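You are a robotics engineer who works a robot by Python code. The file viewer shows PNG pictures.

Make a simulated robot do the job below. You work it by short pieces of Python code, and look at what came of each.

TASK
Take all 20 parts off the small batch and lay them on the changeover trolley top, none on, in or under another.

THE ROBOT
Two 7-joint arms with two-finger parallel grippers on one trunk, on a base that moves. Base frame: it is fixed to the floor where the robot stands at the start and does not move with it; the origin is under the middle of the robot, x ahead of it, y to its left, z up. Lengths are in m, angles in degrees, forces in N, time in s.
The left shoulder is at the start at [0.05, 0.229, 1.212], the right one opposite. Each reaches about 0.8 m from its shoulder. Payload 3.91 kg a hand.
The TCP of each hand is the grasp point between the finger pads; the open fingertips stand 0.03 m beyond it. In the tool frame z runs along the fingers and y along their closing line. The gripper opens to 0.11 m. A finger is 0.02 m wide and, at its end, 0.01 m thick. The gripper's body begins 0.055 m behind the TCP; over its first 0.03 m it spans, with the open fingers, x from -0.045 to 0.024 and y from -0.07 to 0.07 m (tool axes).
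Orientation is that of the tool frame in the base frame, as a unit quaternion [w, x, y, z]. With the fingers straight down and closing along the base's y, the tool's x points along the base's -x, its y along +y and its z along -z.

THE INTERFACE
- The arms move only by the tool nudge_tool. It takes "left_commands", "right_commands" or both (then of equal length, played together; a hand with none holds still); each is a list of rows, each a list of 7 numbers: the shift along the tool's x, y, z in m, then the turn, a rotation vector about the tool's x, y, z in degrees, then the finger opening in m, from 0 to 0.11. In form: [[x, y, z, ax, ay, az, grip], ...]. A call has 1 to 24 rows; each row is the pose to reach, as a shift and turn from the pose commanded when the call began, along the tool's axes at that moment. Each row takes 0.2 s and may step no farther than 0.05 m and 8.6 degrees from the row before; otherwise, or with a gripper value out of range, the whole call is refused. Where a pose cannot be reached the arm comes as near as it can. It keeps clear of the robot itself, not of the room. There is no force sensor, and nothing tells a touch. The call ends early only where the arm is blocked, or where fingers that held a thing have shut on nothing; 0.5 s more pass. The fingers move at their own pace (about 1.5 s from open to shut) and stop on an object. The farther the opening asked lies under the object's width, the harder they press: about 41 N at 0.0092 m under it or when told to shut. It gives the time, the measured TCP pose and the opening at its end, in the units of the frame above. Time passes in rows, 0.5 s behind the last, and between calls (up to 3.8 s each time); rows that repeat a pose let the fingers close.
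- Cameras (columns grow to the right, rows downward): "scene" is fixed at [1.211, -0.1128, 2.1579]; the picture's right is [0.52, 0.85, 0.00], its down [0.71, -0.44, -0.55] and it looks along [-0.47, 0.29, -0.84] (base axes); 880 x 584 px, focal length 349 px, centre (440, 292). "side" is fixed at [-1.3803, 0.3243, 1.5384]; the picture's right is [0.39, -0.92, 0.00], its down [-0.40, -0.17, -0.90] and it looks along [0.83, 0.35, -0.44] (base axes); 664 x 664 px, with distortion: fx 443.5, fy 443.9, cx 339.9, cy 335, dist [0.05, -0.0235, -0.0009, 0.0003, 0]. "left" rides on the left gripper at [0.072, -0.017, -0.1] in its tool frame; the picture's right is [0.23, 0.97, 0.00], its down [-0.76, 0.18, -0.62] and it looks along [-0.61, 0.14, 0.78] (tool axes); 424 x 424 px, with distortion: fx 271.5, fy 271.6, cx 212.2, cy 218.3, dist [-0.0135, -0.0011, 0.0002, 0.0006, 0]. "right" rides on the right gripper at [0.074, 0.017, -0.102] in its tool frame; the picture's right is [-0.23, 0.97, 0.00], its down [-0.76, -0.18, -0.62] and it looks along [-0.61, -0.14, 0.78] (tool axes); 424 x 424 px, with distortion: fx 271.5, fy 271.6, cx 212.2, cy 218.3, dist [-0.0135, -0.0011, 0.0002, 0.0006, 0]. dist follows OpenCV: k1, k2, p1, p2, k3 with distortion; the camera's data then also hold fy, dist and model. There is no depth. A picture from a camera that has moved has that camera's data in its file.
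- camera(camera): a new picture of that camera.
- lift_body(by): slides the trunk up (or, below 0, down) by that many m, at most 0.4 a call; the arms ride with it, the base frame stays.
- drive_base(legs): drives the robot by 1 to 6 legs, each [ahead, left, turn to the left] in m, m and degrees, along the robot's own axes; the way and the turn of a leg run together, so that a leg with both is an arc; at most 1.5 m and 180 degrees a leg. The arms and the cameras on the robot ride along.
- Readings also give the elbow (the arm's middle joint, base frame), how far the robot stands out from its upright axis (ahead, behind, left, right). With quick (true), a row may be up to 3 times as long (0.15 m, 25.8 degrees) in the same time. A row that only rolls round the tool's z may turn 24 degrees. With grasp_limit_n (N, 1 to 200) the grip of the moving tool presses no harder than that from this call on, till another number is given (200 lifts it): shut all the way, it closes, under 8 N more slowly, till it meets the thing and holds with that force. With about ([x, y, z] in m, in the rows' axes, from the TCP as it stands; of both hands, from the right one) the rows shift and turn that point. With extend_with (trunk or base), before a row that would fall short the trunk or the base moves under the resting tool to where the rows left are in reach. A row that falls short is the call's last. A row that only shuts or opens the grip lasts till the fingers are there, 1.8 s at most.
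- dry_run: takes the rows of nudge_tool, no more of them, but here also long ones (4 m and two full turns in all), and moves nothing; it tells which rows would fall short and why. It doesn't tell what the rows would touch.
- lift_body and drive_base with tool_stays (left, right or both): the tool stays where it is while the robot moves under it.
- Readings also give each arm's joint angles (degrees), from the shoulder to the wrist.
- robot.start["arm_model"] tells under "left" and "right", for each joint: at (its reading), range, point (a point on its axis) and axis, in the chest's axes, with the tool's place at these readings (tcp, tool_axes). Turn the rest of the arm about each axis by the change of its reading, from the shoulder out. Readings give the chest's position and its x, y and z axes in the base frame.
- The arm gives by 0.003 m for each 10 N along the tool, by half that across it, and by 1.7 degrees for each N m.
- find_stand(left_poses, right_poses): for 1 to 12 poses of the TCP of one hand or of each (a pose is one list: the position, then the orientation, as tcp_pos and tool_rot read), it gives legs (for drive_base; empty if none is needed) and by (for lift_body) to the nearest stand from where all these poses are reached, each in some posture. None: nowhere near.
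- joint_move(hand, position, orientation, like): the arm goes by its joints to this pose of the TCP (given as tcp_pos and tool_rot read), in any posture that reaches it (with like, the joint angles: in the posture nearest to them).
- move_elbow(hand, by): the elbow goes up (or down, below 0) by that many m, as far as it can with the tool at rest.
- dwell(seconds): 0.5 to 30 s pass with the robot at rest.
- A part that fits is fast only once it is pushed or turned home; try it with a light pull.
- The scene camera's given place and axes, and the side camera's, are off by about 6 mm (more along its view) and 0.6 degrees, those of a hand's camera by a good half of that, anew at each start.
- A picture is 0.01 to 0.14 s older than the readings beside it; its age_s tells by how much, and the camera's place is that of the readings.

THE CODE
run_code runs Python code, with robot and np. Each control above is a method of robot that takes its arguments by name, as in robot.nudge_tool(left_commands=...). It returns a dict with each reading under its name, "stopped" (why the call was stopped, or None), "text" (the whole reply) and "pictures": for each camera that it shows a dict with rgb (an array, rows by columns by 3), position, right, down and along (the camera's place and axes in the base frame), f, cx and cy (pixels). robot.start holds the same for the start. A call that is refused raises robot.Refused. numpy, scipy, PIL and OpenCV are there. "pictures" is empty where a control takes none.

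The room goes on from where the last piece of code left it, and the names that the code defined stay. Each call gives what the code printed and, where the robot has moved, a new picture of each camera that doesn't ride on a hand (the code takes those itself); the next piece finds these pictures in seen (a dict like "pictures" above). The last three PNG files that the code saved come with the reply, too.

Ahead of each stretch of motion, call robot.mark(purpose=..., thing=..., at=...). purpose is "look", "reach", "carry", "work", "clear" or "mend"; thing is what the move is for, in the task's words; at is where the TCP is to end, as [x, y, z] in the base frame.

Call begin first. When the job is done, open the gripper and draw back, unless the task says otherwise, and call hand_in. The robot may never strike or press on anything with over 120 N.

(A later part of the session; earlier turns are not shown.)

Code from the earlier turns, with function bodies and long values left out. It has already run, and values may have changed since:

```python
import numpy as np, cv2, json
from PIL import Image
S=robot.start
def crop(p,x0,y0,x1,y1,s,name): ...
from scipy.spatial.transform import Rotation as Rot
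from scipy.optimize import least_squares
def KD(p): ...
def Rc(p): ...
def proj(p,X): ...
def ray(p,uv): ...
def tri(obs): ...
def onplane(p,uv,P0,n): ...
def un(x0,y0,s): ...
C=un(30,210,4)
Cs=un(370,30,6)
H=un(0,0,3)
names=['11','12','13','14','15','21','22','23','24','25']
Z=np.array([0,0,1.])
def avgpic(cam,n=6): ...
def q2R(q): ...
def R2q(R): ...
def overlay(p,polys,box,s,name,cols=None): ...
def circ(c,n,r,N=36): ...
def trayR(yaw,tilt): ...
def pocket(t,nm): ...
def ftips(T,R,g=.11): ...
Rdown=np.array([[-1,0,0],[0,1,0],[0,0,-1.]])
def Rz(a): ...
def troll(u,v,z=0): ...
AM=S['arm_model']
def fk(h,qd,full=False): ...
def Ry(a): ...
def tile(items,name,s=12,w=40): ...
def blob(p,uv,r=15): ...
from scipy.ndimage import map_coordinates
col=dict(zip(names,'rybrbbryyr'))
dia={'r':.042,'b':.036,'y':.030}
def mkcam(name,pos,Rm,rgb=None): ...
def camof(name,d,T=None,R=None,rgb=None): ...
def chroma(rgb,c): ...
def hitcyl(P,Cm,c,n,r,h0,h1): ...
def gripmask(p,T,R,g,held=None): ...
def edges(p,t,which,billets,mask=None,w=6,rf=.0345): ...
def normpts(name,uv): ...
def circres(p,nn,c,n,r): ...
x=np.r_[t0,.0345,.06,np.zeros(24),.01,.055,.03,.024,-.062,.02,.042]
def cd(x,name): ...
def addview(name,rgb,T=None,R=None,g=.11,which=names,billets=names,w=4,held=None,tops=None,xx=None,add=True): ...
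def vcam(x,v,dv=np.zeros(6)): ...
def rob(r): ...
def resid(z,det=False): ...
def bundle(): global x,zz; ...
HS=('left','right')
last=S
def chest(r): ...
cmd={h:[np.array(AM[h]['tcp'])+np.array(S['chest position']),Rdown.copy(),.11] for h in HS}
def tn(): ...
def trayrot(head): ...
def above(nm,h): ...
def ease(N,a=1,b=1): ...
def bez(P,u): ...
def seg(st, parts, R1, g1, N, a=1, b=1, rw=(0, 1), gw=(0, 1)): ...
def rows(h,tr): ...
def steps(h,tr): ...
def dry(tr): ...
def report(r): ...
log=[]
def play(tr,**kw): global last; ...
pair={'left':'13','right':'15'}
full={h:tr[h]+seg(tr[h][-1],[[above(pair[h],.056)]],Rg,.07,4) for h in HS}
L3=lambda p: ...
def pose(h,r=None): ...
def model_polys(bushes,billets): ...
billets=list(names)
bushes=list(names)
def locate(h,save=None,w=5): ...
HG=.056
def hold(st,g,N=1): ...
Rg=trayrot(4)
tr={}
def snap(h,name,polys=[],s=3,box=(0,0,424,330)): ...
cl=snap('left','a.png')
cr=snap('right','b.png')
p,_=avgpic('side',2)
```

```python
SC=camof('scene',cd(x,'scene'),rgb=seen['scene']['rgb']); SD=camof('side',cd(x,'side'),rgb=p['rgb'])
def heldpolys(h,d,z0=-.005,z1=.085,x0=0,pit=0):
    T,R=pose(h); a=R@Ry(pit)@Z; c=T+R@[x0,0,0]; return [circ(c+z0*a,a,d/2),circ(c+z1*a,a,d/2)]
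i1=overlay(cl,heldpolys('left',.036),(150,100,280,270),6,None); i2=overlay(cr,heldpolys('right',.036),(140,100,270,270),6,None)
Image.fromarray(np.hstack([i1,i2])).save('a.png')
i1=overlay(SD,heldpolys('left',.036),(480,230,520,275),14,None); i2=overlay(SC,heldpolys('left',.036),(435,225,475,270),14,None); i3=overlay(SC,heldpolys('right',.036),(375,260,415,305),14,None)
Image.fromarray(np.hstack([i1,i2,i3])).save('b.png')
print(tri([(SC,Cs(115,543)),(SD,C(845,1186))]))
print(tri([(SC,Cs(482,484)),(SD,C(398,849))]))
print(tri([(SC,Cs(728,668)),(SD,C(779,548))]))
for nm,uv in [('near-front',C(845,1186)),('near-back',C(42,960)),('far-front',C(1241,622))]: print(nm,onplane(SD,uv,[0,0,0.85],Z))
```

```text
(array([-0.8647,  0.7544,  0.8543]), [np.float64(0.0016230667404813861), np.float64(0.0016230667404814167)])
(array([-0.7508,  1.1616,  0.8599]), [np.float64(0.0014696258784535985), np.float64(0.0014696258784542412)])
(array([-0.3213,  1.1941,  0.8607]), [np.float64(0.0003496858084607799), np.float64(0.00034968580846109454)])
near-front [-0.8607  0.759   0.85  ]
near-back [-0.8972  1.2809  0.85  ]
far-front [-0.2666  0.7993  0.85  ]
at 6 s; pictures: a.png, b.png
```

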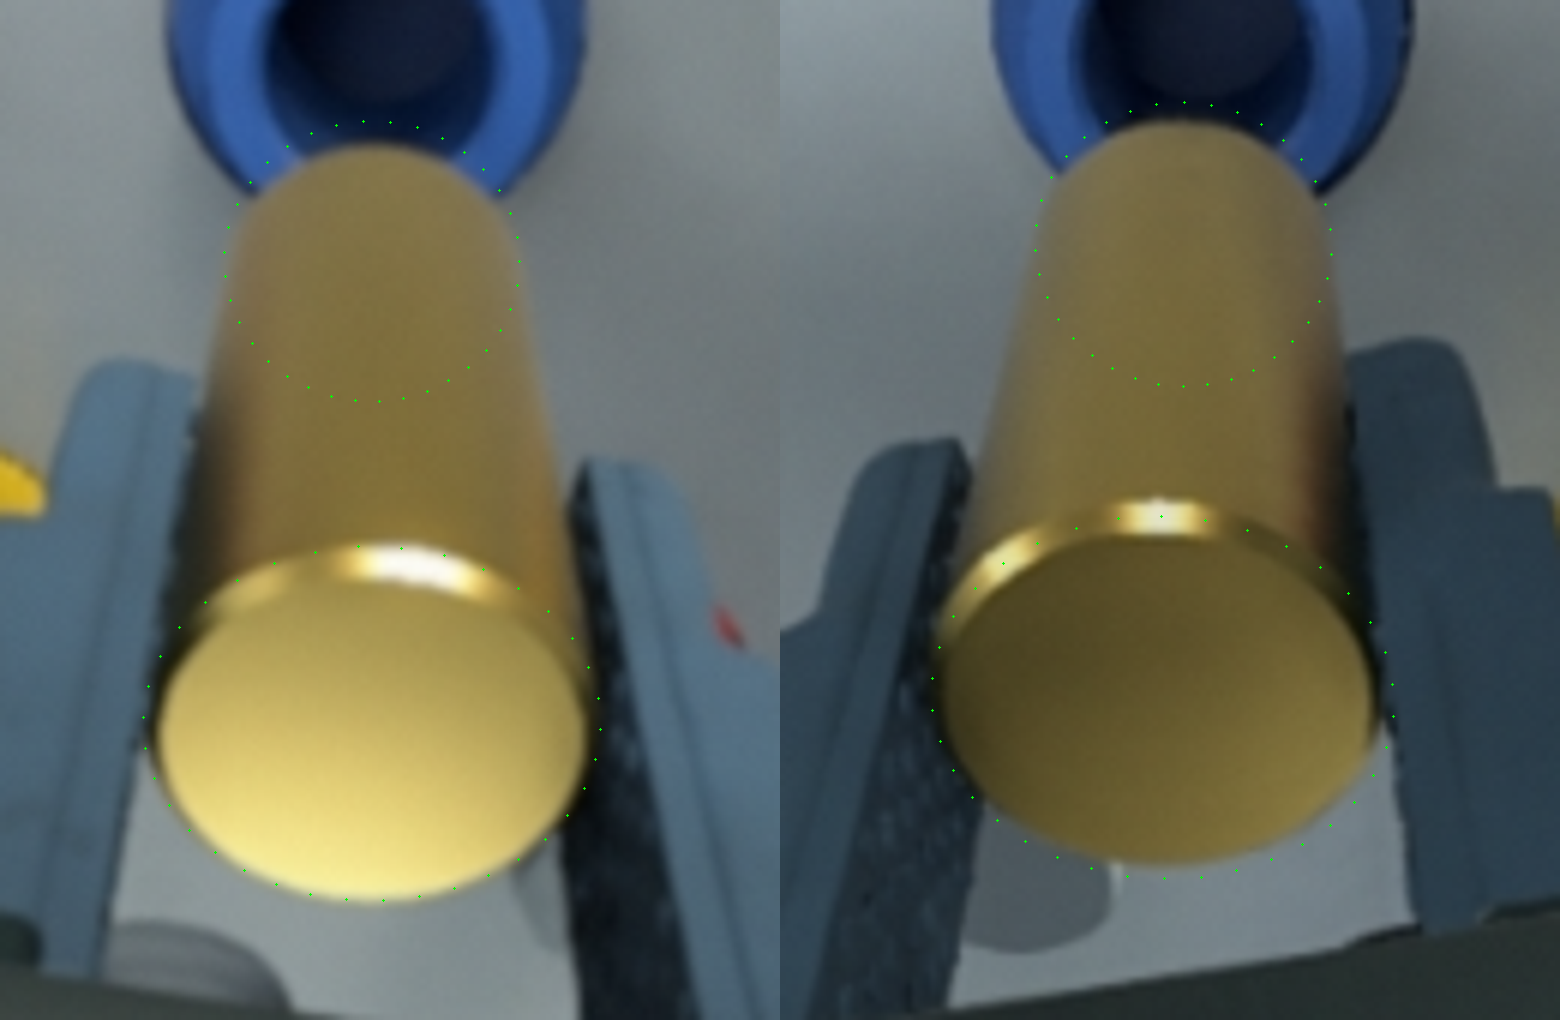

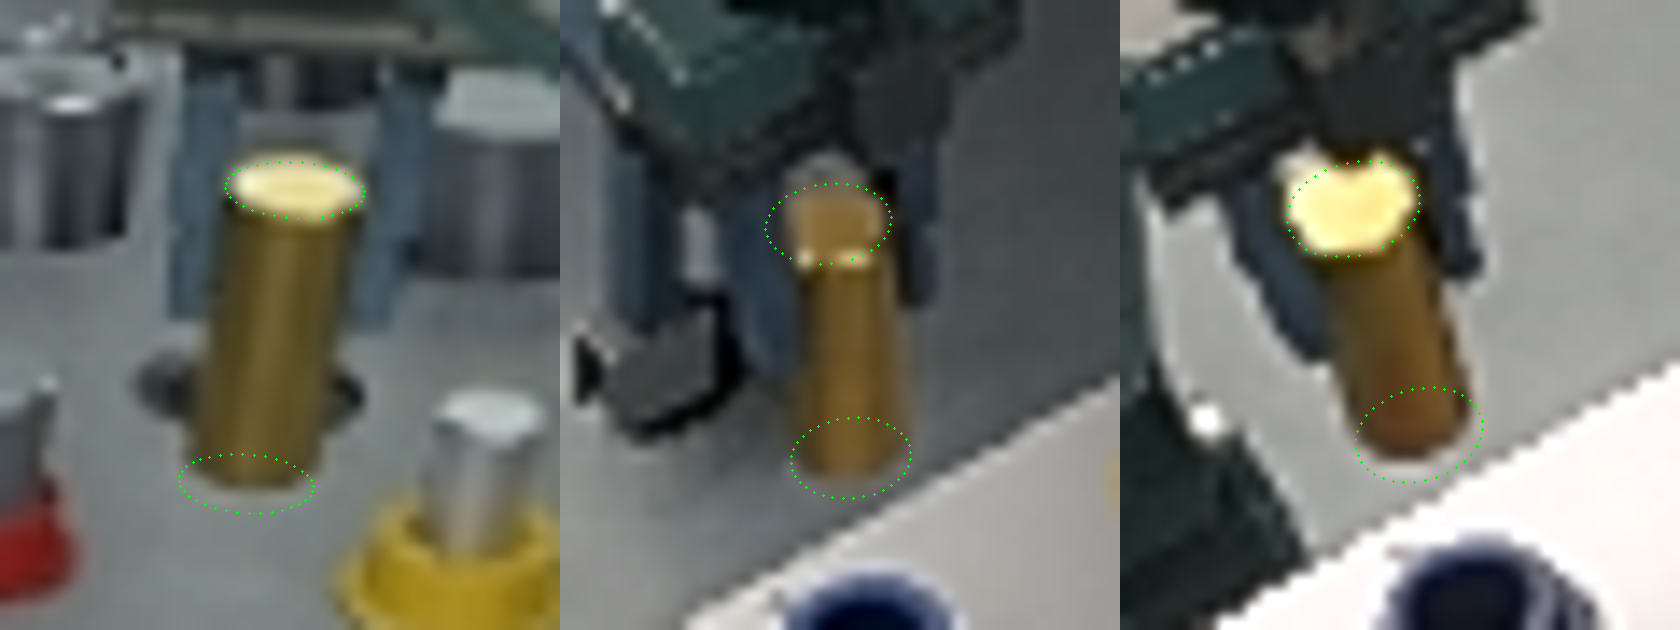

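```python
yawT=4.0; RT=Rz(yawT); TC=np.array([-0.567,0.776,0.854])
def leg(a,b):
    th=np.radians(b[2]-a[2]); d=(Rz(-a[2]-np.degrees(th)/2)@[b[0]-a[0],b[1]-a[1],0])[:2]; k=1 if abs(th)<1e-6 else (th/2)/np.sin(th/2)
    return [float(d[0]*k),float(d[1]*k),float(np.degrees(th))]
def along(a,l,s):
    th=np.radians(l[2])*s; k=1 if abs(th)<1e-6 else np.sin(th/2)/(th/2); d=Rz(a[2]+np.degrees(th)/2)@[l[0]*s*k,l[1]*s*k,0]; return np.array([a[0]+d[0],a[1]+d[1],a[2]+l[2]*s])
def boxd(p,o,lo,hi):
    q=(RT.T@(np.r_[p[:2],0]-np.r_[o[:2],0]))[:2]; return np.linalg.norm(np.maximum(0,np.maximum(np.array(lo)-q,q-np.array(hi))))
d_tr=lambda p:boxd(p,TC,(-.3,-.005),(.3,.53))
d_wall=lambda p:boxd(p,[.005,.972],(0,0),(1.5,.11))
d_cab=lambda p:boxd(p,[.385,.42],(0,-1.5),(1,.6))
def here(): c,hd=chest(last); return np.array([c[0],c[1],hd])
def armpts():
    c,hd=chest(last); P=[]
    for h in HS:
        T,RR,pts=fk(h,last[h+'_joint angles'],True)
        P+=[(pts[3],.07),((pts[3]+pts[5])/2,.055),(pts[5],.06),(T-RR[:,2]*.08+RR[:,1]*.05,.05),(T-RR[:,2]*.08-RR[:,1]*.05,.05),(T+RR[:,2]*.08,.04)]
    return P
def clear(poses,P=None):
    P=P or armpts(); o=[]
    for a,b in zip(poses,poses[1:]):
        l=leg(a,b)
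        for s in np.linspace(0,1,15):
            q=along(a,l,s); W=[(Rz(q[2])@p+[q[0],q[1],0],r) for p,r in P]
            o.append([d_tr(q)-.295,d_cab(q)-.295,min(d_wall(w)-r for w,r in W)])
    return np.array(o)
def tstand(u,dist,hd=None): p=troll(u,-dist); return np.array([p[0],p[1],90+yawT if hd is None else hd])
goal=tstand(.02,.365); a=here(); print(a,goal)
for via in ([-.3,.1,45],[-.28,.16,45],[-.3,.14,55],[-.36,.16,70],[-.25,.2,45]):
    print(via,clear([a,via,goal]).min(0),np.round([leg(a,via),leg(via,goal)],3).tolist())
print(clear([a,goal]).min(0))
```

```text
[0.0006 0.001  0.    ] [-0.5216  0.4133 94.    ]
[-0.3, 0.1, 45] [0.065  0.1177 0.2188] [[-0.246, 0.212, 45.0], [0.223, 0.327, 49.0]]
[-0.28, 0.16, 45] [0.065  0.1177 0.1794] [[-0.204, 0.261, 45.0], [0.157, 0.325, 49.0]]
[-0.3, 0.14, 55] [0.065  0.1177 0.189 ] [[-0.21, 0.272, 55.0], [0.208, 0.292, 39.0]]
[-0.36, 0.16, 70] [0.065  0.1177 0.175 ] [[-0.217, 0.359, 70.0], [0.23, 0.197, 24.0]]
[-0.25, 0.2, 45] [0.065  0.1177 0.146 ] [[-0.159, 0.287, 45.0], [0.108, 0.339, 49.0]]
[0.0637 0.1177 0.0524]
at 6 s; pictures: none, as the robot has not moved
```

```python
def drive(poses):
    global last
    a=here(); ps=[a]+[np.array(p,float) for p in poses]; t0_=last['time']
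    r=robot.drive_base(legs=[leg(p,q) for p,q in zip(ps,ps[1:])]); last=r; log.append(r); b=here(); dR=Rz(b[2]-a[2])
    for h in HS: cmd[h][0]=dR@(cmd[h][0]-[a[0],a[1],0])+[b[0],b[1],0]; cmd[h][1]=dR@cmd[h][1]
    print('drove',round(r['time']-t0_,1),'s; off',b-ps[-1]); report(r)
    if r['stopped']: print(r['text'])
    return b-ps[-1]
PU=.052
def spot(kind,k): return (-4.5*PU+k*PU,{'billet':(.255,.197),'bush':(.131,.056)}[kind][k%2])
robot.mark(purpose='carry',thing='two brass billets to the changeover trolley top',at=L3(troll(*spot('billet',0),.08)))
e=drive([[-.28,.16,45]])
print(last['text'])
if np.linalg.norm(e[:2])<.04 and not last['stopped']:
    print(clear([here(),goal]).min(0)); e=drive([goal])
def tpolys(z=0):
    s=np.linspace(0,1,40)
    return [np.array([troll(-.2975+.595*t,0,z) for t in s]),np.array([troll(-.2975,.52*t,z) for t in s]),np.array([troll(.2975,.52*t,z) for t in s])]
cl=snap('left','a.png',tpolys()); cr=snap('right','b.png',tpolys())
```

```text
drove 3.3 s; off [-0.004  -0.0009 -0.0081]
t 9.5 stopped None chest [-0.284, 0.1591, 1.2117] 44.99 xyh [-0.2832, 0.1554, 45.1] out [0.494, 0.295, 0.582, 0.295]
  left [-0.2723  0.7675  1.1018] err(tool,mm) [ 0.4 -0.   0.8] rot [ 0.19 -0.02  0.07] gap 0.0359 q [-23.9, 112.3, 23.1, 103.7, 104.4, -72.9, 26.5] elb [-0.5656, 0.6029, 1.3185]
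  right [-0.0521  0.5766  1.1025] err(tool,mm) [ 0.4 -1.4  0. ] rot [0.04 0.03 0.08] gap 0.0357 q [102.8, -9.0, -91.3, 69.8, -87.7, 88.2, -105.1] elb [0.0733, 0.2884, 1.2786]
time: 9.5
left_tcp_pos: [-0.2723, 0.7675, 1.1018]
left_tool_rot: [0.089, -0.412, 0.906, 0.039]
left_finger_gap: 0.0359
left_joint angles: [-23.9, 112.3, 23.1, 103.7, 104.4, -72.9, 26.5]
left_elbow: [-0.5656, 0.6029, 1.3185]
right_tcp_pos: [-0.0521, 0.5766, 1.1025]
right_tool_rot: [0.088, -0.412, 0.906, 0.04]
right_finger_gap: 0.0357
right_joint angles: [102.8, -9.0, -91.3, 69.8, -87.7, 88.2, -105.1]
right_elbow: [0.0733, 0.2884, 1.2786]
trunk travel left (down, up): [-0.432, 0.071]
robot x, y, heading: [-0.2832, 0.1554, 45.1]
stands out: [0.494, 0.295, 0.582, 0.295]
chest position: [-0.284, 0.1591, 1.2117]
chest axes: [[0.7072, 0.707, -0.001], [-0.707, 0.7072, -0.0009], [0.0001, 0.0013, 1.0]]
[0.065  0.3906 0.2781]
drove 3.4 s; off [ 0.0021 -0.0018  0.3012]
t 12.9 stopped None chest [-0.5195, 0.4115, 1.2125] 94.3 xyh [-0.5171, 0.4142, 94.4] out [0.494, 0.295, 0.582, 0.295]
  left [-0.9749  0.8173  1.1021] err(tool,mm) [-0.2  1.6  0.6] rot [ 0.1  -0.01 -0.02] gap 0.0359 q [-23.8, 112.3, 23.1, 103.8, 104.4, -72.9, 26.5] elb [-1.0421, 0.4889, 1.3198]
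  right [-0.6866  0.8597  1.1016] err(tool,mm) [0.2 0.3 1. ] rot [-0.07  0.13 -0.  ] gap 0.0357 q [102.8, -9.0, -91.3, 69.8, -87.7, 88.2, -105.1] elb [-0.3818, 0.7665, 1.2778]
at 13 s; pictures: scene, side, a.png, b.png
```

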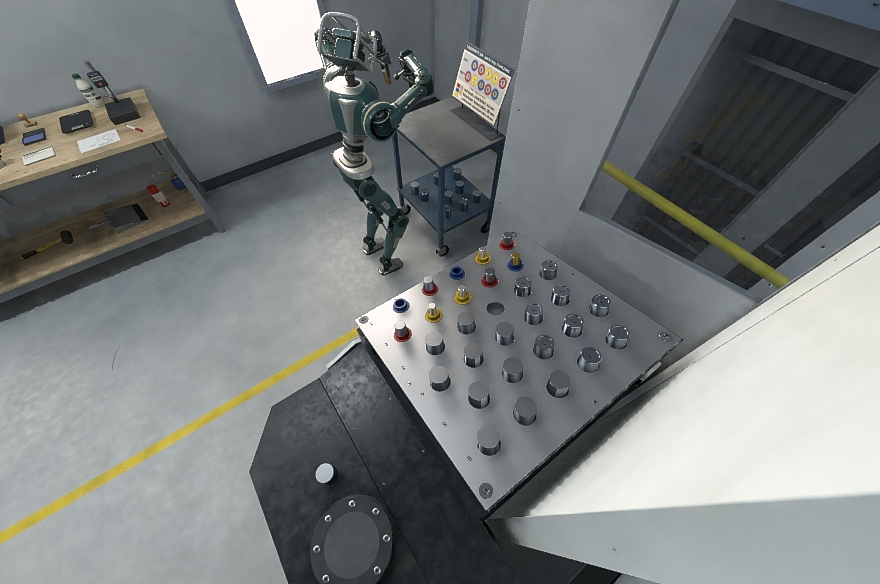

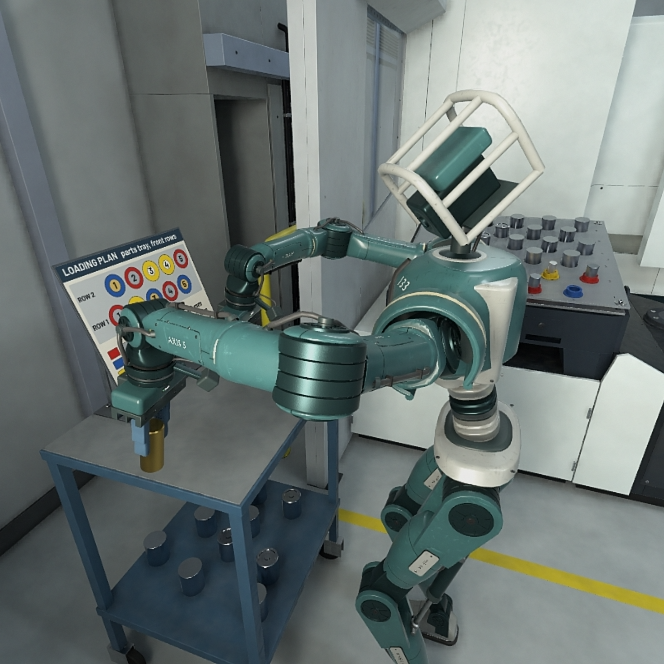

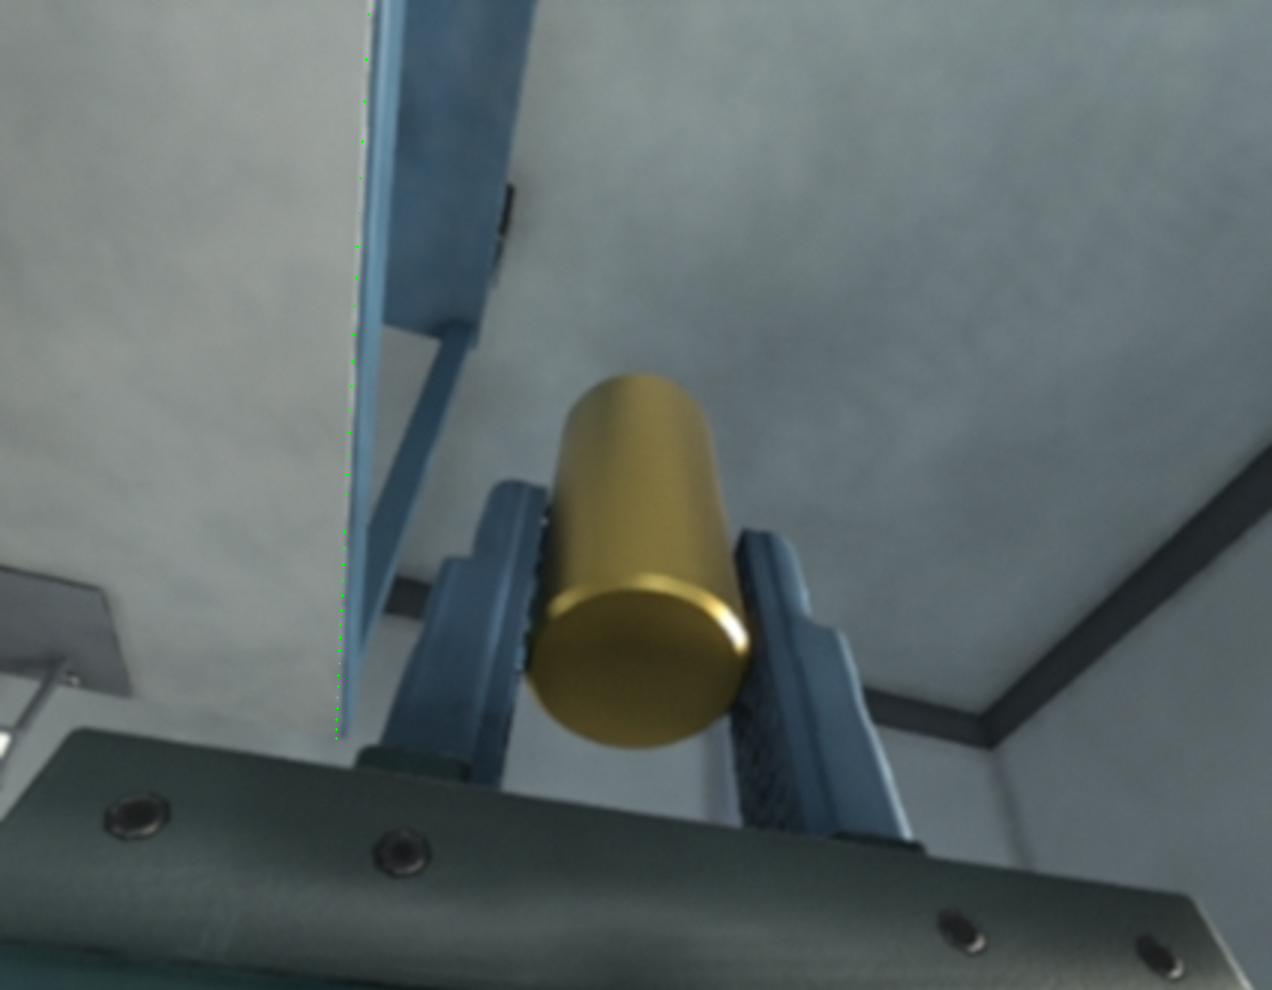

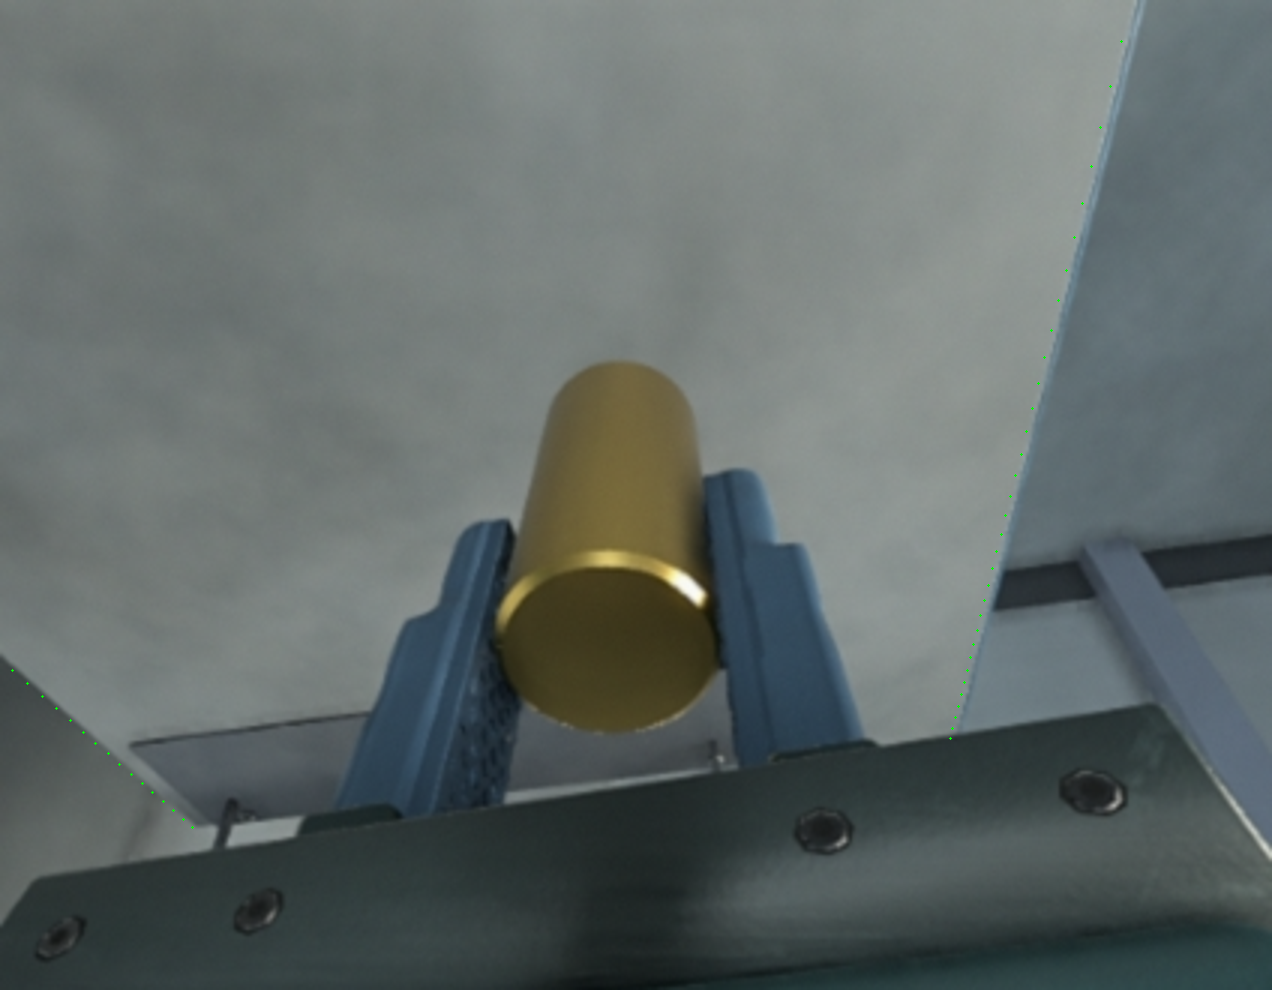

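```python
def lineedge(c,Pa,Pb,inside,w=7,N=30):
    a=c['rgb'].astype(np.float32); ch=(a[...,2]-a[...,0])/(a[...,2]+a[...,0]+1); pts=[]
    for t in np.linspace(0,1,N):
        P=Pa+(Pb-Pa)*t; u=proj(c,[P,P+(Pb-Pa)*.01,P+inside*.01]); tg=u[1]-u[0]; nr=np.array([tg[1],-tg[0]]); nr/=np.linalg.norm(nr)
        if nr@(u[2]-u[0])>0: nr=-nr
        s=np.arange(-w,w+.01,.25); q=u[0]+np.outer(s,nr)
        if q.min()<1 or q[:,0].max()>a.shape[1]-2 or q[:,1].max()>a.shape[0]-2: continue
        v=map_coordinates(a[...,0],[q[:,1],q[:,0]],order=1); gr=v[:-4]-v[4:]; j=np.argmax(gr>0.6*gr.max())
        while j+1<len(gr) and gr[j+1]>gr[j]: j+=1
        pts.append(q[j+2])
    return np.array(pts)
U=RT[:,0]
eL=lineedge(cl,troll(-.2975,.03),troll(-.2975,.4),U); eR=lineedge(cr,troll(-.2975,.03),troll(-.2975,.4),U); eR2=lineedge(cr,troll(.2975,.3),troll(.2975,.5),-U,w=3)
def f(z):
    d=Rz(z[2])[:,1]; P=troll(z[0],0,z[1]); o=[]
    for c,e in((cl,eL),(cr,eR)):
        m=np.cross(P-c['position'],d); m/=np.linalg.norm(m); o+=[ray(c,u)@m*271 for u in e]
    return np.array(o)
s=least_squares(f,[-.2975,0,4],loss='soft_l1',f_scale=.3); print(s.x,TC[2]+s.x[1],s.fun.round(1))
print([ (RT.T@(onplane(cr,u,troll(0,0,s.x[1]),Z)-TC))[0].round(4) for u in eR2])
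SD=camof('side',cd(x,'side'),rgb=seen['side']['rgb'])
print('plate corner',tri([(cl,H(103,588)),(SD,C(398,849))]),tri([(cr,H(130,745)),(SD,C(779,548))]))
print('back corner',tri([(cl,H(341,738)),(SD,C(45,957))]))
overlay(SD,heldpolys('left',.036,z1=.08)+tpolys(),(30,370,260,520),6,'a.png');
i1=overlay(cl,[np.array([cl['position']+.3*ray(cl,u) for u in eL])],(100,0,150,120),8,None);i2=overlay(cr,[np.array([cr['position']+.3*ray(cr,u) for u in eR])],(335,0,395,120),8,None); Image.fromarray(np.hstack([i1,i2])).save('b.png')
```

```text
[-0.2986  0.0013  4.2585] 0.8553264029871662 [-0.1  0.1 -0.2 -0.  -0.4 -0.  -0.4  0.  -0.2  0.2  0.  -0.4  0.1 -0.1  0.3  0.1 -0.1 -0.1  0.3  0.1  0.1 -0.1  0.4  0.4  0.1  0.2 -0.1 -0.1  0.2  0.   0.
  0.2  0.4 -0.   0.4  0.2 -0.  -0.  -0.1 -0.1  0.1  0.3 -0.1  0.1 -0.1  0.1 -0.1 -1.4 -1.6 -1.  -0.1 -0.3]
[np.float64(0.2925), np.float64(0.2925), np.float64(0.2924), np.float64(0.2924), np.float64(0.293), np.float64(0.2923), np.float64(0.2923), np.float64(0.2923), np.float64(0.2922), np.float64(0.2922), np.float64(0.2921), np.float64(0.2921), np.float64(0.2928), np.float64(0.292), np.float64(0.292), np.float64(0.292), np.float64(0.2927), np.float64(0.2919), np.float64(0.2919), np.float64(0.2918), np.float64(0.2918), np.float64(0.2918), np.float64(0.2926), np.float64(0.2917), np.float64(0.3042), np.float64(0.3), np.float64(0.2874)]
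plate corner (array([-0.7579,  1.1527,  0.8669]), [np.float64(0.0016145503660191828), np.float64(0.0016145503660194933)]) (array([-0.3376,  1.1805,  0.8707]), [np.float64(0.0008312966806811367), np.float64(0.0008312966806810376)])
back corner (array([-0.9034,  1.2647,  0.8601]), [np.float64(0.0019016973908300395), np.float64(0.0019016973908300965)])
at 13 s; pictures: a.png, b.png
```

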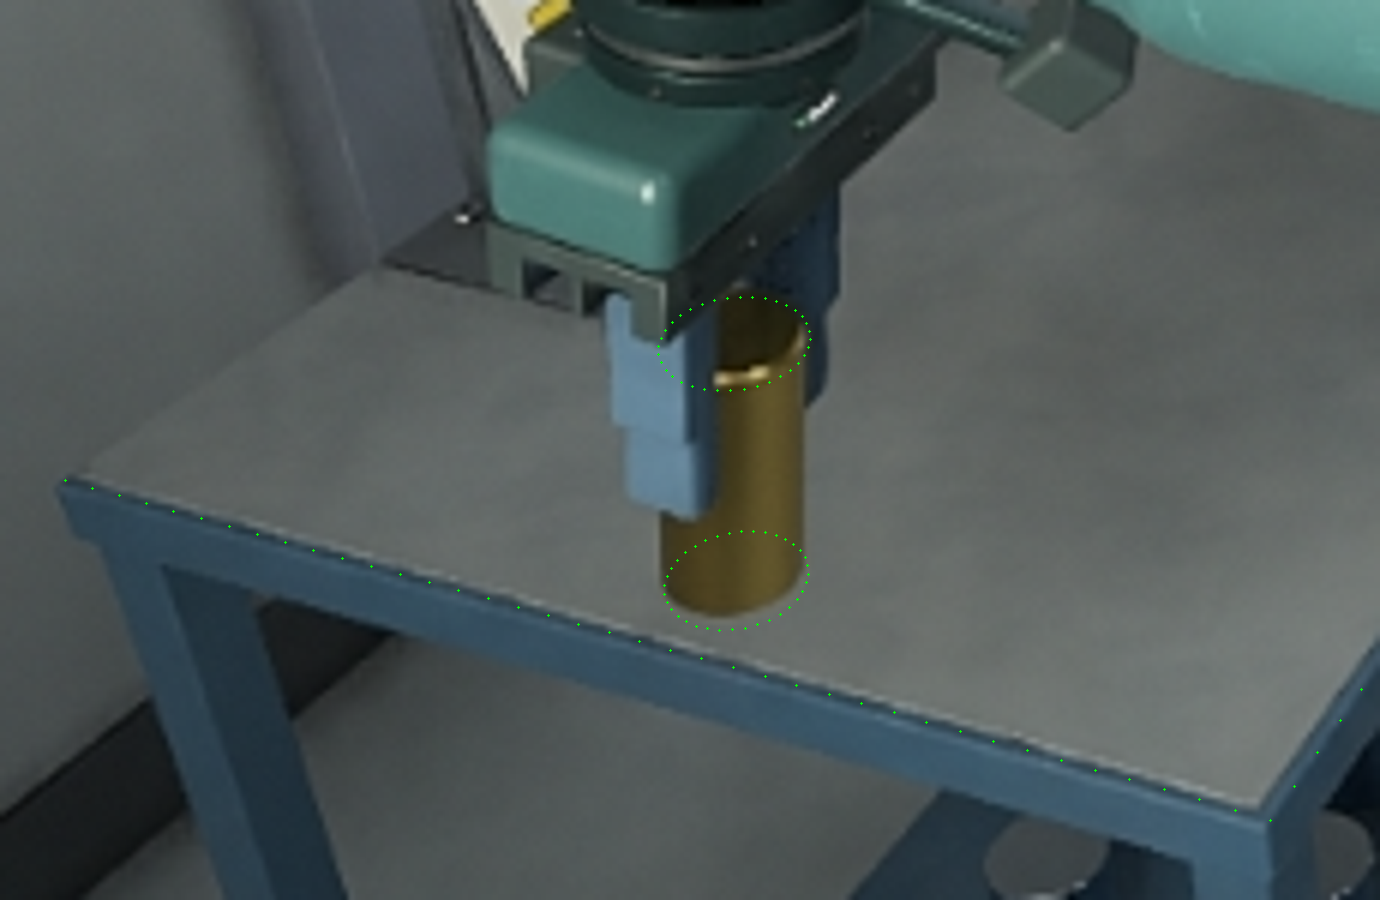

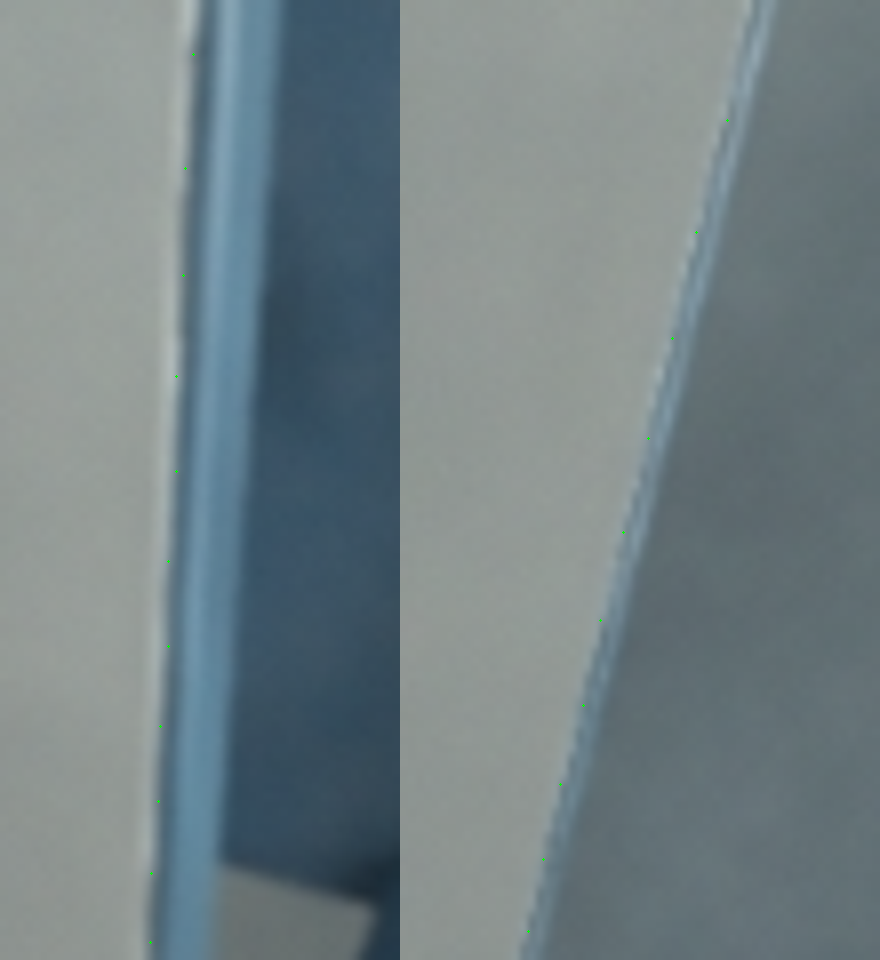

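```python
yawT=4.15; RT=Rz(yawT); TC=np.array([-0.570,0.776,0.855])
Rp=Rz(90+yawT)@Rdown
ks={'left':0,'right':5}; tr={}
for h in HS:
    u,v=spot('billet',ks[h]); P=troll(u,v,.078)
    tr[h]=seg(cmd[h],[[P+[0,0,.15],P+[0,0,.03]],[P]],Rp,cmd[h][2],12,b=2,rw=(0,.8))
r=dry(tr)
if r['text'].startswith('every row'):
    r=play(tr)
    cl=snap('left','a.png',tpolys(),2); cr=snap('right','b.png',tpolys(),2)
    p,_=avgpic('side',2); crop(p,100,330,290,480,7,'c.png')
```

```text
left 12 rows; max step 0.0461 2.0
right 12 rows; max step 0.0372 2.0
left hand would fall short: row 6, 7, 8, 9, 10, 11, 12 (row 6: joint 1, 2 at its end (1 is at the shoulder); short by 0.008 m and 0.0 degrees; another posture of the arm reaches the last pose; with extend_with the robot looks for a place from which the rows are in reach)
at 13 s; pictures: scene, side
```

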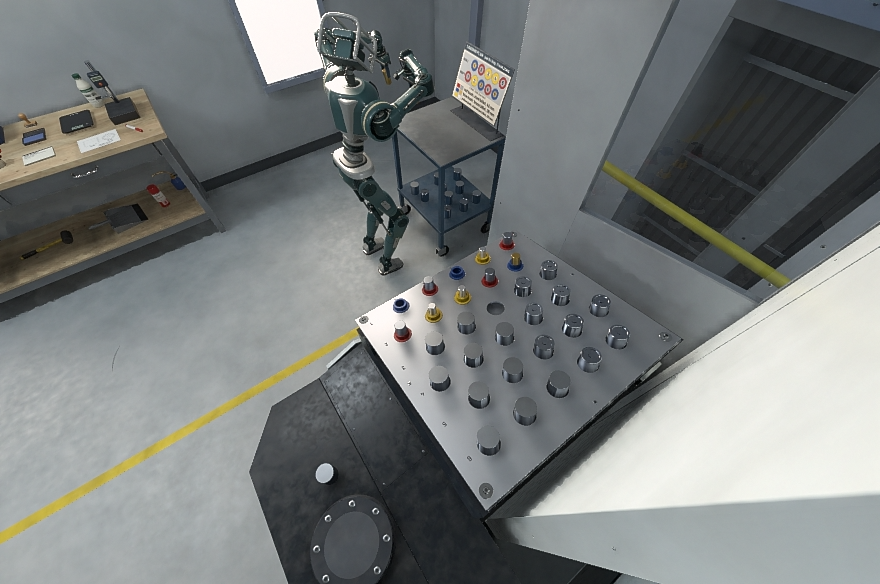

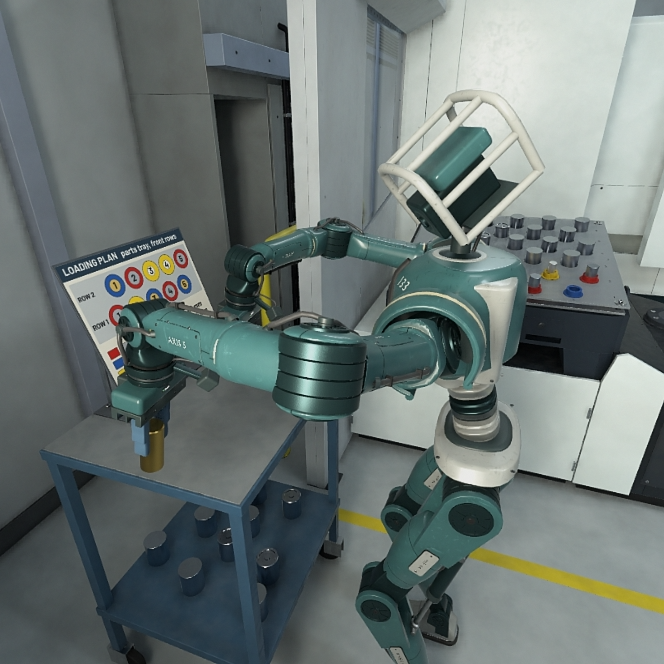

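```python
def tochest(T,R,base=None,zc=None):
    b=here() if base is None else base; zc=last['chest position'][2] if zc is None else zc
    return Rz(-b[2])@(T-[b[0],b[1],zc]),Rz(-b[2])@R
def ik(h,T,R,q0,ez=None,wq=1e-5):
    rg=np.array(AM[h]['range'])
    def f(q):
        t,r,pts=fk(h,q,True); o=np.r_[t-T,.3*Rot.from_matrix(r@R.T).as_rotvec(),wq*(q-q0)]
        return o if ez is None else np.r_[o,.1*(pts[3][2]-ez)]
    s=least_squares(f,np.clip(q0,rg[:,0]+.1,rg[:,1]-.1),bounds=(rg[:,0],rg[:,1])); return s.x,np.linalg.norm(s.fun[:6])
q0=np.array(last['left_joint angles'])
for (u,v,z) in [(-.234,.255,.16),(-.26,.22,.2),(-.32,.15,.24)]:
  T,R=tochest(troll(u,v,z),Rp)
  for ez in(-.06,-.02,.03,.07):
    q1,e=ik('left',T,R,np.array([90,25,-85,50,90,-80,20.]),ez)
    P=[fk('left',q0+(q1-q0)*s) for s in np.linspace(0,1,21)]; X=np.array([p[0] for p in P]); d=(X[-1]-X[0])/np.linalg.norm(X[-1]-X[0])
    print((u,v,z),ez,q1.round(0),round(e,4),'dev',np.linalg.norm(np.cross(X-X[0],d),axis=1).max().round(3),'z',(X[:,2].min()+1.2125).round(3),(X[:,2].max()+1.2125).round(3),'tilt',max(np.degrees(np.arccos(-p[1][2,2])) for p in P).round(0),'mid',X[10])
```

```text
code19:17: RuntimeWarning: invalid value encountered in arccos
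  print((u,v,z),ez,q1.round(0),round(e,4),'dev',np.linalg.norm(np.cross(X-X[0],d),axis=1).max().round(3),'z',(X[:,2].min()+1.2125).round(3),(X[:,2].max()+1.2125).round(3),'tilt',max(np.degrees(np.arccos(-p[1][2,2])) for p in P).round(0),'mid',X[10])
(-0.234, 0.255, 0.16) -0.06 [  76.   23.  -55.   48.   60. -102.   18.] 0.0 dev 0.185 z 0.92 1.103 tilt 18.0 mid [ 0.45    0.5231 -0.261 ]
(-0.234, 0.255, 0.16) -0.02 [ 85.  26. -80.  48.  82. -93.  21.] 0.0 dev 0.181 z 0.909 1.103 tilt 24.0 mid [ 0.45    0.4862 -0.279 ]
(-0.234, 0.255, 0.16) 0.03 [  97.   25. -110.   48.  107.  -82.   20.] 0.0 dev 0.186 z 0.889 1.103 tilt 32.0 mid [ 0.4484  0.4314 -0.3062]
(-0.234, 0.255, 0.16) 0.07 [ 106.   19. -137.   48.  131.  -73.   15.] 0.0 dev 0.205 z 0.865 1.103 tilt 42.0 mid [ 0.4401  0.368  -0.3341]
(-0.26, 0.22, 0.2) -0.06 [  75.   31.  -52.   63.   63. -110.   22.] 0.0 dev 0.144 z 0.969 1.104 tilt 15.0 mid [ 0.4364  0.5128 -0.2223]
(-0.26, 0.22, 0.2) -0.02 [  84.   35.  -72.   63.   79. -101.   26.] 0.0 dev 0.141 z 0.963 1.103 tilt 19.0 mid [ 0.4386  0.4893 -0.232 ]
(-0.26, 0.22, 0.2) 0.03 [ 97.  36. -97.  63.  96. -90.  26.] 0.0 dev 0.144 z 0.951 1.103 tilt 25.0 mid [ 0.4425  0.4546 -0.2488]
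(-0.26, 0.22, 0.2) 0.07 [ 107.   34. -117.   63.  111.  -82.   24.] 0.0 dev 0.151 z 0.937 1.103 tilt 31.0 mid [ 0.4454  0.4169 -0.266 ]
(-0.32, 0.15, 0.24) -0.06 [  74.   48.  -50.   82.   74. -115.   26.] 0.0001 dev 0.081 z 1.029 1.105 tilt 12.0 mid [ 0.4106  0.4985 -0.1715]
(-0.32, 0.15, 0.24) -0.02 [  82.   51.  -64.   82.   82. -108.   28.] 0.0 dev 0.082 z 1.026 1.105 tilt 14.0 mid [ 0.4122  0.4893 -0.1758]
(-0.32, 0.15, 0.24) 0.03 [ 99.  54. -90.  82.  94. -98.  28.] 0.0 dev 0.088 z 1.017 1.103 tilt 18.0 mid [ 0.4165  0.4694 -0.1881]
(-0.32, 0.15, 0.24) 0.07 [ 112.   52. -110.   82.  103.  -90.   27.] 0.0 dev 0.097 z 1.005 1.103 tilt 23.0 mid [ 0.422   0.4455 -0.2021]
at 13 s; pictures: none, as the robot has not moved
```

```python
Pj=troll(-.29,.15,.19); Rj=Rz(90+yawT)@Ry(-5)@Rdown
T,R=tochest(Pj,Rj); q1,e=ik('left',T,R,np.array([85,40,-70,80,80,-100,25.]),-.03)
P=[fk('left',q0+(q1-q0)*s) for s in np.linspace(0,1,11)]; print(q1.round(1),e); print(np.array([np.r_[p[0]+[0,0,1.2125],np.degrees(np.arccos(min(1,-p[1][2,2])))] for p in P]))
try:
    r=robot.joint_move(hand='left',position=L3(Pj),orientation=R2q(Rj),like=[float(v) for v in q1]); last=r; log.append(r); cmd['left'][0]=Pj; cmd['left'][1]=Rj; report(r); print(r['text'][:200])
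    cl=snap('left','a.png',tpolys()+heldpolys('left',.036,z1=.08),3)
except robot.Refused as ex: print('refused',ex)
```

```text
[ 79.5  53.3 -71.2  90.   80.8 -96.2  34.5] 8.131780584435508e-07
[[ 0.4388  0.4226  1.1033 11.2225]
 [ 0.4222  0.4629  1.0973 11.5699]
 [ 0.4084  0.4873  1.0816 11.4797]
 [ 0.4017  0.4958  1.06   11.5968]
 [ 0.4038  0.4897  1.037  12.2636]
 [ 0.4144  0.4711  1.0174 13.1992]
 [ 0.4317  0.4433  1.0045 13.7228]
 [ 0.453   0.41    1.0006 13.1437]
 [ 0.4757  0.3749  1.0062 10.9854]
 [ 0.4978  0.3415  1.0212  7.2709]
 [ 0.518   0.3126  1.045   4.9999]]
refused it found no way there; nothing moved
at 13 s; pictures: scene, side
```

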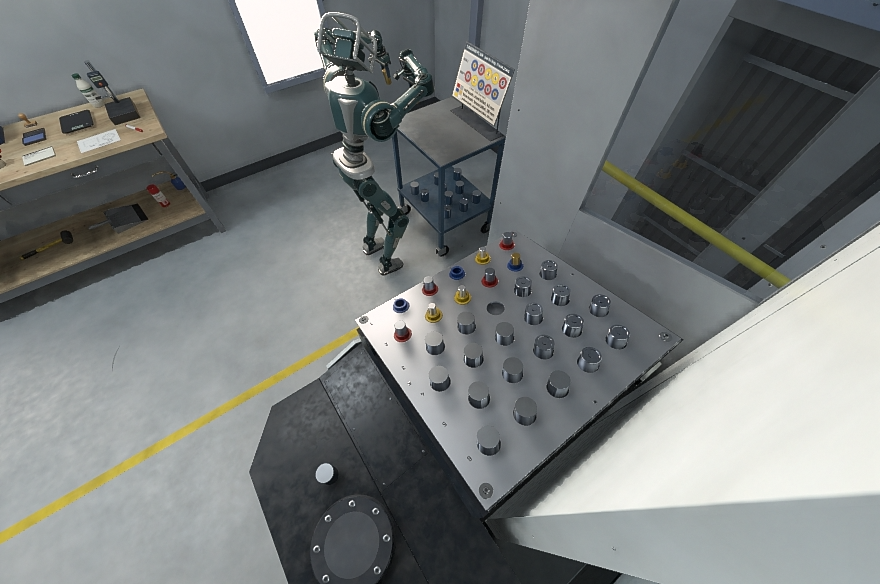

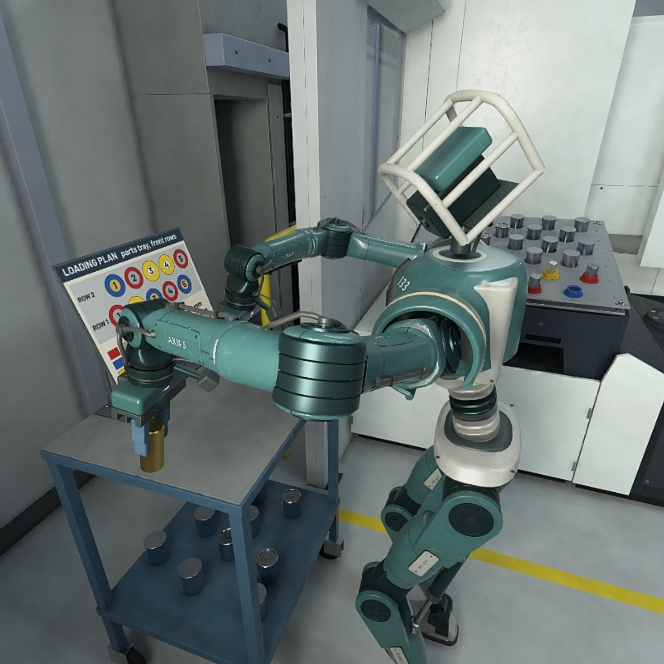

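```python
def jpath(u,v,z,lean,ez):
    Pj=troll(u,v,z); Rj=Rz(90+yawT)@Ry(-lean)@Rdown; T,R=tochest(Pj,Rj); q1,e=ik('left',T,R,np.array([80,50,-70,90,80,-95,30.]),ez)
    P=[fk('left',q0+(q1-q0)*s) for s in np.linspace(0,1,21)]; X=np.array([p[0] for p in P]); d=(X[-1]-X[0])/np.linalg.norm(X[-1]-X[0])
    print((u,v,z,lean,ez),q1.round(0),round(e,4),'dev',np.linalg.norm(np.cross(X-X[0],d),axis=1).max().round(3),'sink',(min(X[0,2],X[-1,2])-X[:,2].min()).round(3),'zmin',(X[:,2].min()+1.2125).round(3),'tilt',max(np.degrees(np.arccos(min(1,-p[1][2,2]))) for p in P).round(0))
    return Pj,Rj,q1
cands=[]
for (u,v,z) in [(-.29,.12,.22),(-.29,.12,.19),(-.32,.09,.21),(-.34,.07,.22)]:
    for ez in(-.08,-.04,0):
        cands.append(jpath(u,v,z,10,ez))
```

```text
(-0.29, 0.12, 0.22, 10, -0.08) [  62.   53.  -43.  102.   71. -108.   36.] 0.0 dev 0.074 sink 0.042 zmin 1.033 tilt 11.0
(-0.29, 0.12, 0.22, 10, -0.04) [  74.   58.  -60.  102.   78. -100.   39.] 0.0 dev 0.072 sink 0.041 zmin 1.034 tilt 12.0
(-0.29, 0.12, 0.22, 10, 0) [ 89.  61. -79. 102.  85. -92.  40.] 0.0 dev 0.074 sink 0.045 zmin 1.03 tilt 15.0
(-0.29, 0.12, 0.19, 10, -0.08) [  61.   55.  -48.  102.   71. -102.   37.] 0.0 dev 0.089 sink 0.029 zmin 1.016 tilt 11.0
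(-0.29, 0.12, 0.19, 10, -0.04) [ 74.  60. -66. 102.  78. -94.  39.] 0.0 dev 0.088 sink 0.03 zmin 1.015 tilt 12.0
(-0.29, 0.12, 0.19, 10, 0) [ 89.  62. -86. 102.  84. -86.  40.] 0.0 dev 0.089 sink 0.034 zmin 1.011 tilt 15.0
(-0.32, 0.09, 0.21, 10, -0.08) [  55.   61.  -38.  107.   73. -106.   35.] 0.0 dev 0.074 sink 0.023 zmin 1.042 tilt 11.0
(-0.32, 0.09, 0.21, 10, -0.04) [ 69.  66. -57. 107.  80. -98.  37.] 0.0 dev 0.073 sink 0.024 zmin 1.041 tilt 11.0
(-0.32, 0.09, 0.21, 10, 0) [ 89.  69. -81. 107.  86. -90.  38.] 0.0 dev 0.076 sink 0.028 zmin 1.037 tilt 13.0
(-0.34, 0.07, 0.22, 10, -0.08) [  50.   64.  -31.  110.   75. -108.   33.] 0.0 dev 0.07 sink 0.018 zmin 1.057 tilt 11.0
(-0.34, 0.07, 0.22, 10, -0.04) [ 64.  70. -50. 110.  81. -99.  35.] 0.0 dev 0.069 sink 0.018 zmin 1.057 tilt 11.0
(-0.34, 0.07, 0.22, 10, 0) [ 88.  74. -78. 110.  87. -91.  36.] 0.0 dev 0.073 sink 0.024 zmin 1.051 tilt 12.0
at 13 s; pictures: none, as the robot has not moved
```

```python
for i in (4,7,6,10,9):
    Pj,Rj,q1=cands[i]
    try:
        r=robot.joint_move(hand='left',position=L3(Pj),orientation=R2q(Rj),like=[float(v) for v in q1]); last=r; log.append(r); cmd['left'][0]=Pj; cmd['left'][1]=Rj; print(i); report(r); print(r['text'][:200])
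        cl=snap('left','a.png',tpolys()+heldpolys('left',.036,z1=.08),3); break
    except robot.Refused as ex: print(i,'refused',ex)
```

```text
4 refused it found no way there; nothing moved
7
t 16.6 stopped None chest [-0.5209, 0.411, 1.2102] 94.32 xyh [-0.5174, 0.4143, 94.4] out [0.494, 0.295, 0.575, 0.295]
  left [-0.8958  0.8432  1.0648] err(tool,mm) [-0.6  0.1  0.3] rot [ 0.15  0.27 -0.42] gap 0.0359 q [68.7, 65.7, -55.8, 107.1, 79.8, -98.6, 37.1] elb [-1.0386, 0.561, 1.1682]
  right [-0.6869  0.8598  1.1017] err(tool,mm) [0.  0.6 0.9] rot [-0.07  0.13 -0.  ] gap 0.0357 q [102.8, -9.0, -91.3, 69.8, -87.6, 88.3, -105.1] elb [-0.3855, 0.7678, 1.2798]
time: 16.6
left_tcp_pos: [-0.8958, 0.8432, 1.0648]
left_tool_rot: [-0.059, 0.732, -0.676, -0.061]
left_finger_gap: 0.0359
left_joint angles: [68.7, 65.7, -55.8, 107.1, 79.8, -98.6, 37.1]
left_elbow: [
at 17 s; pictures: scene, side, a.png
```

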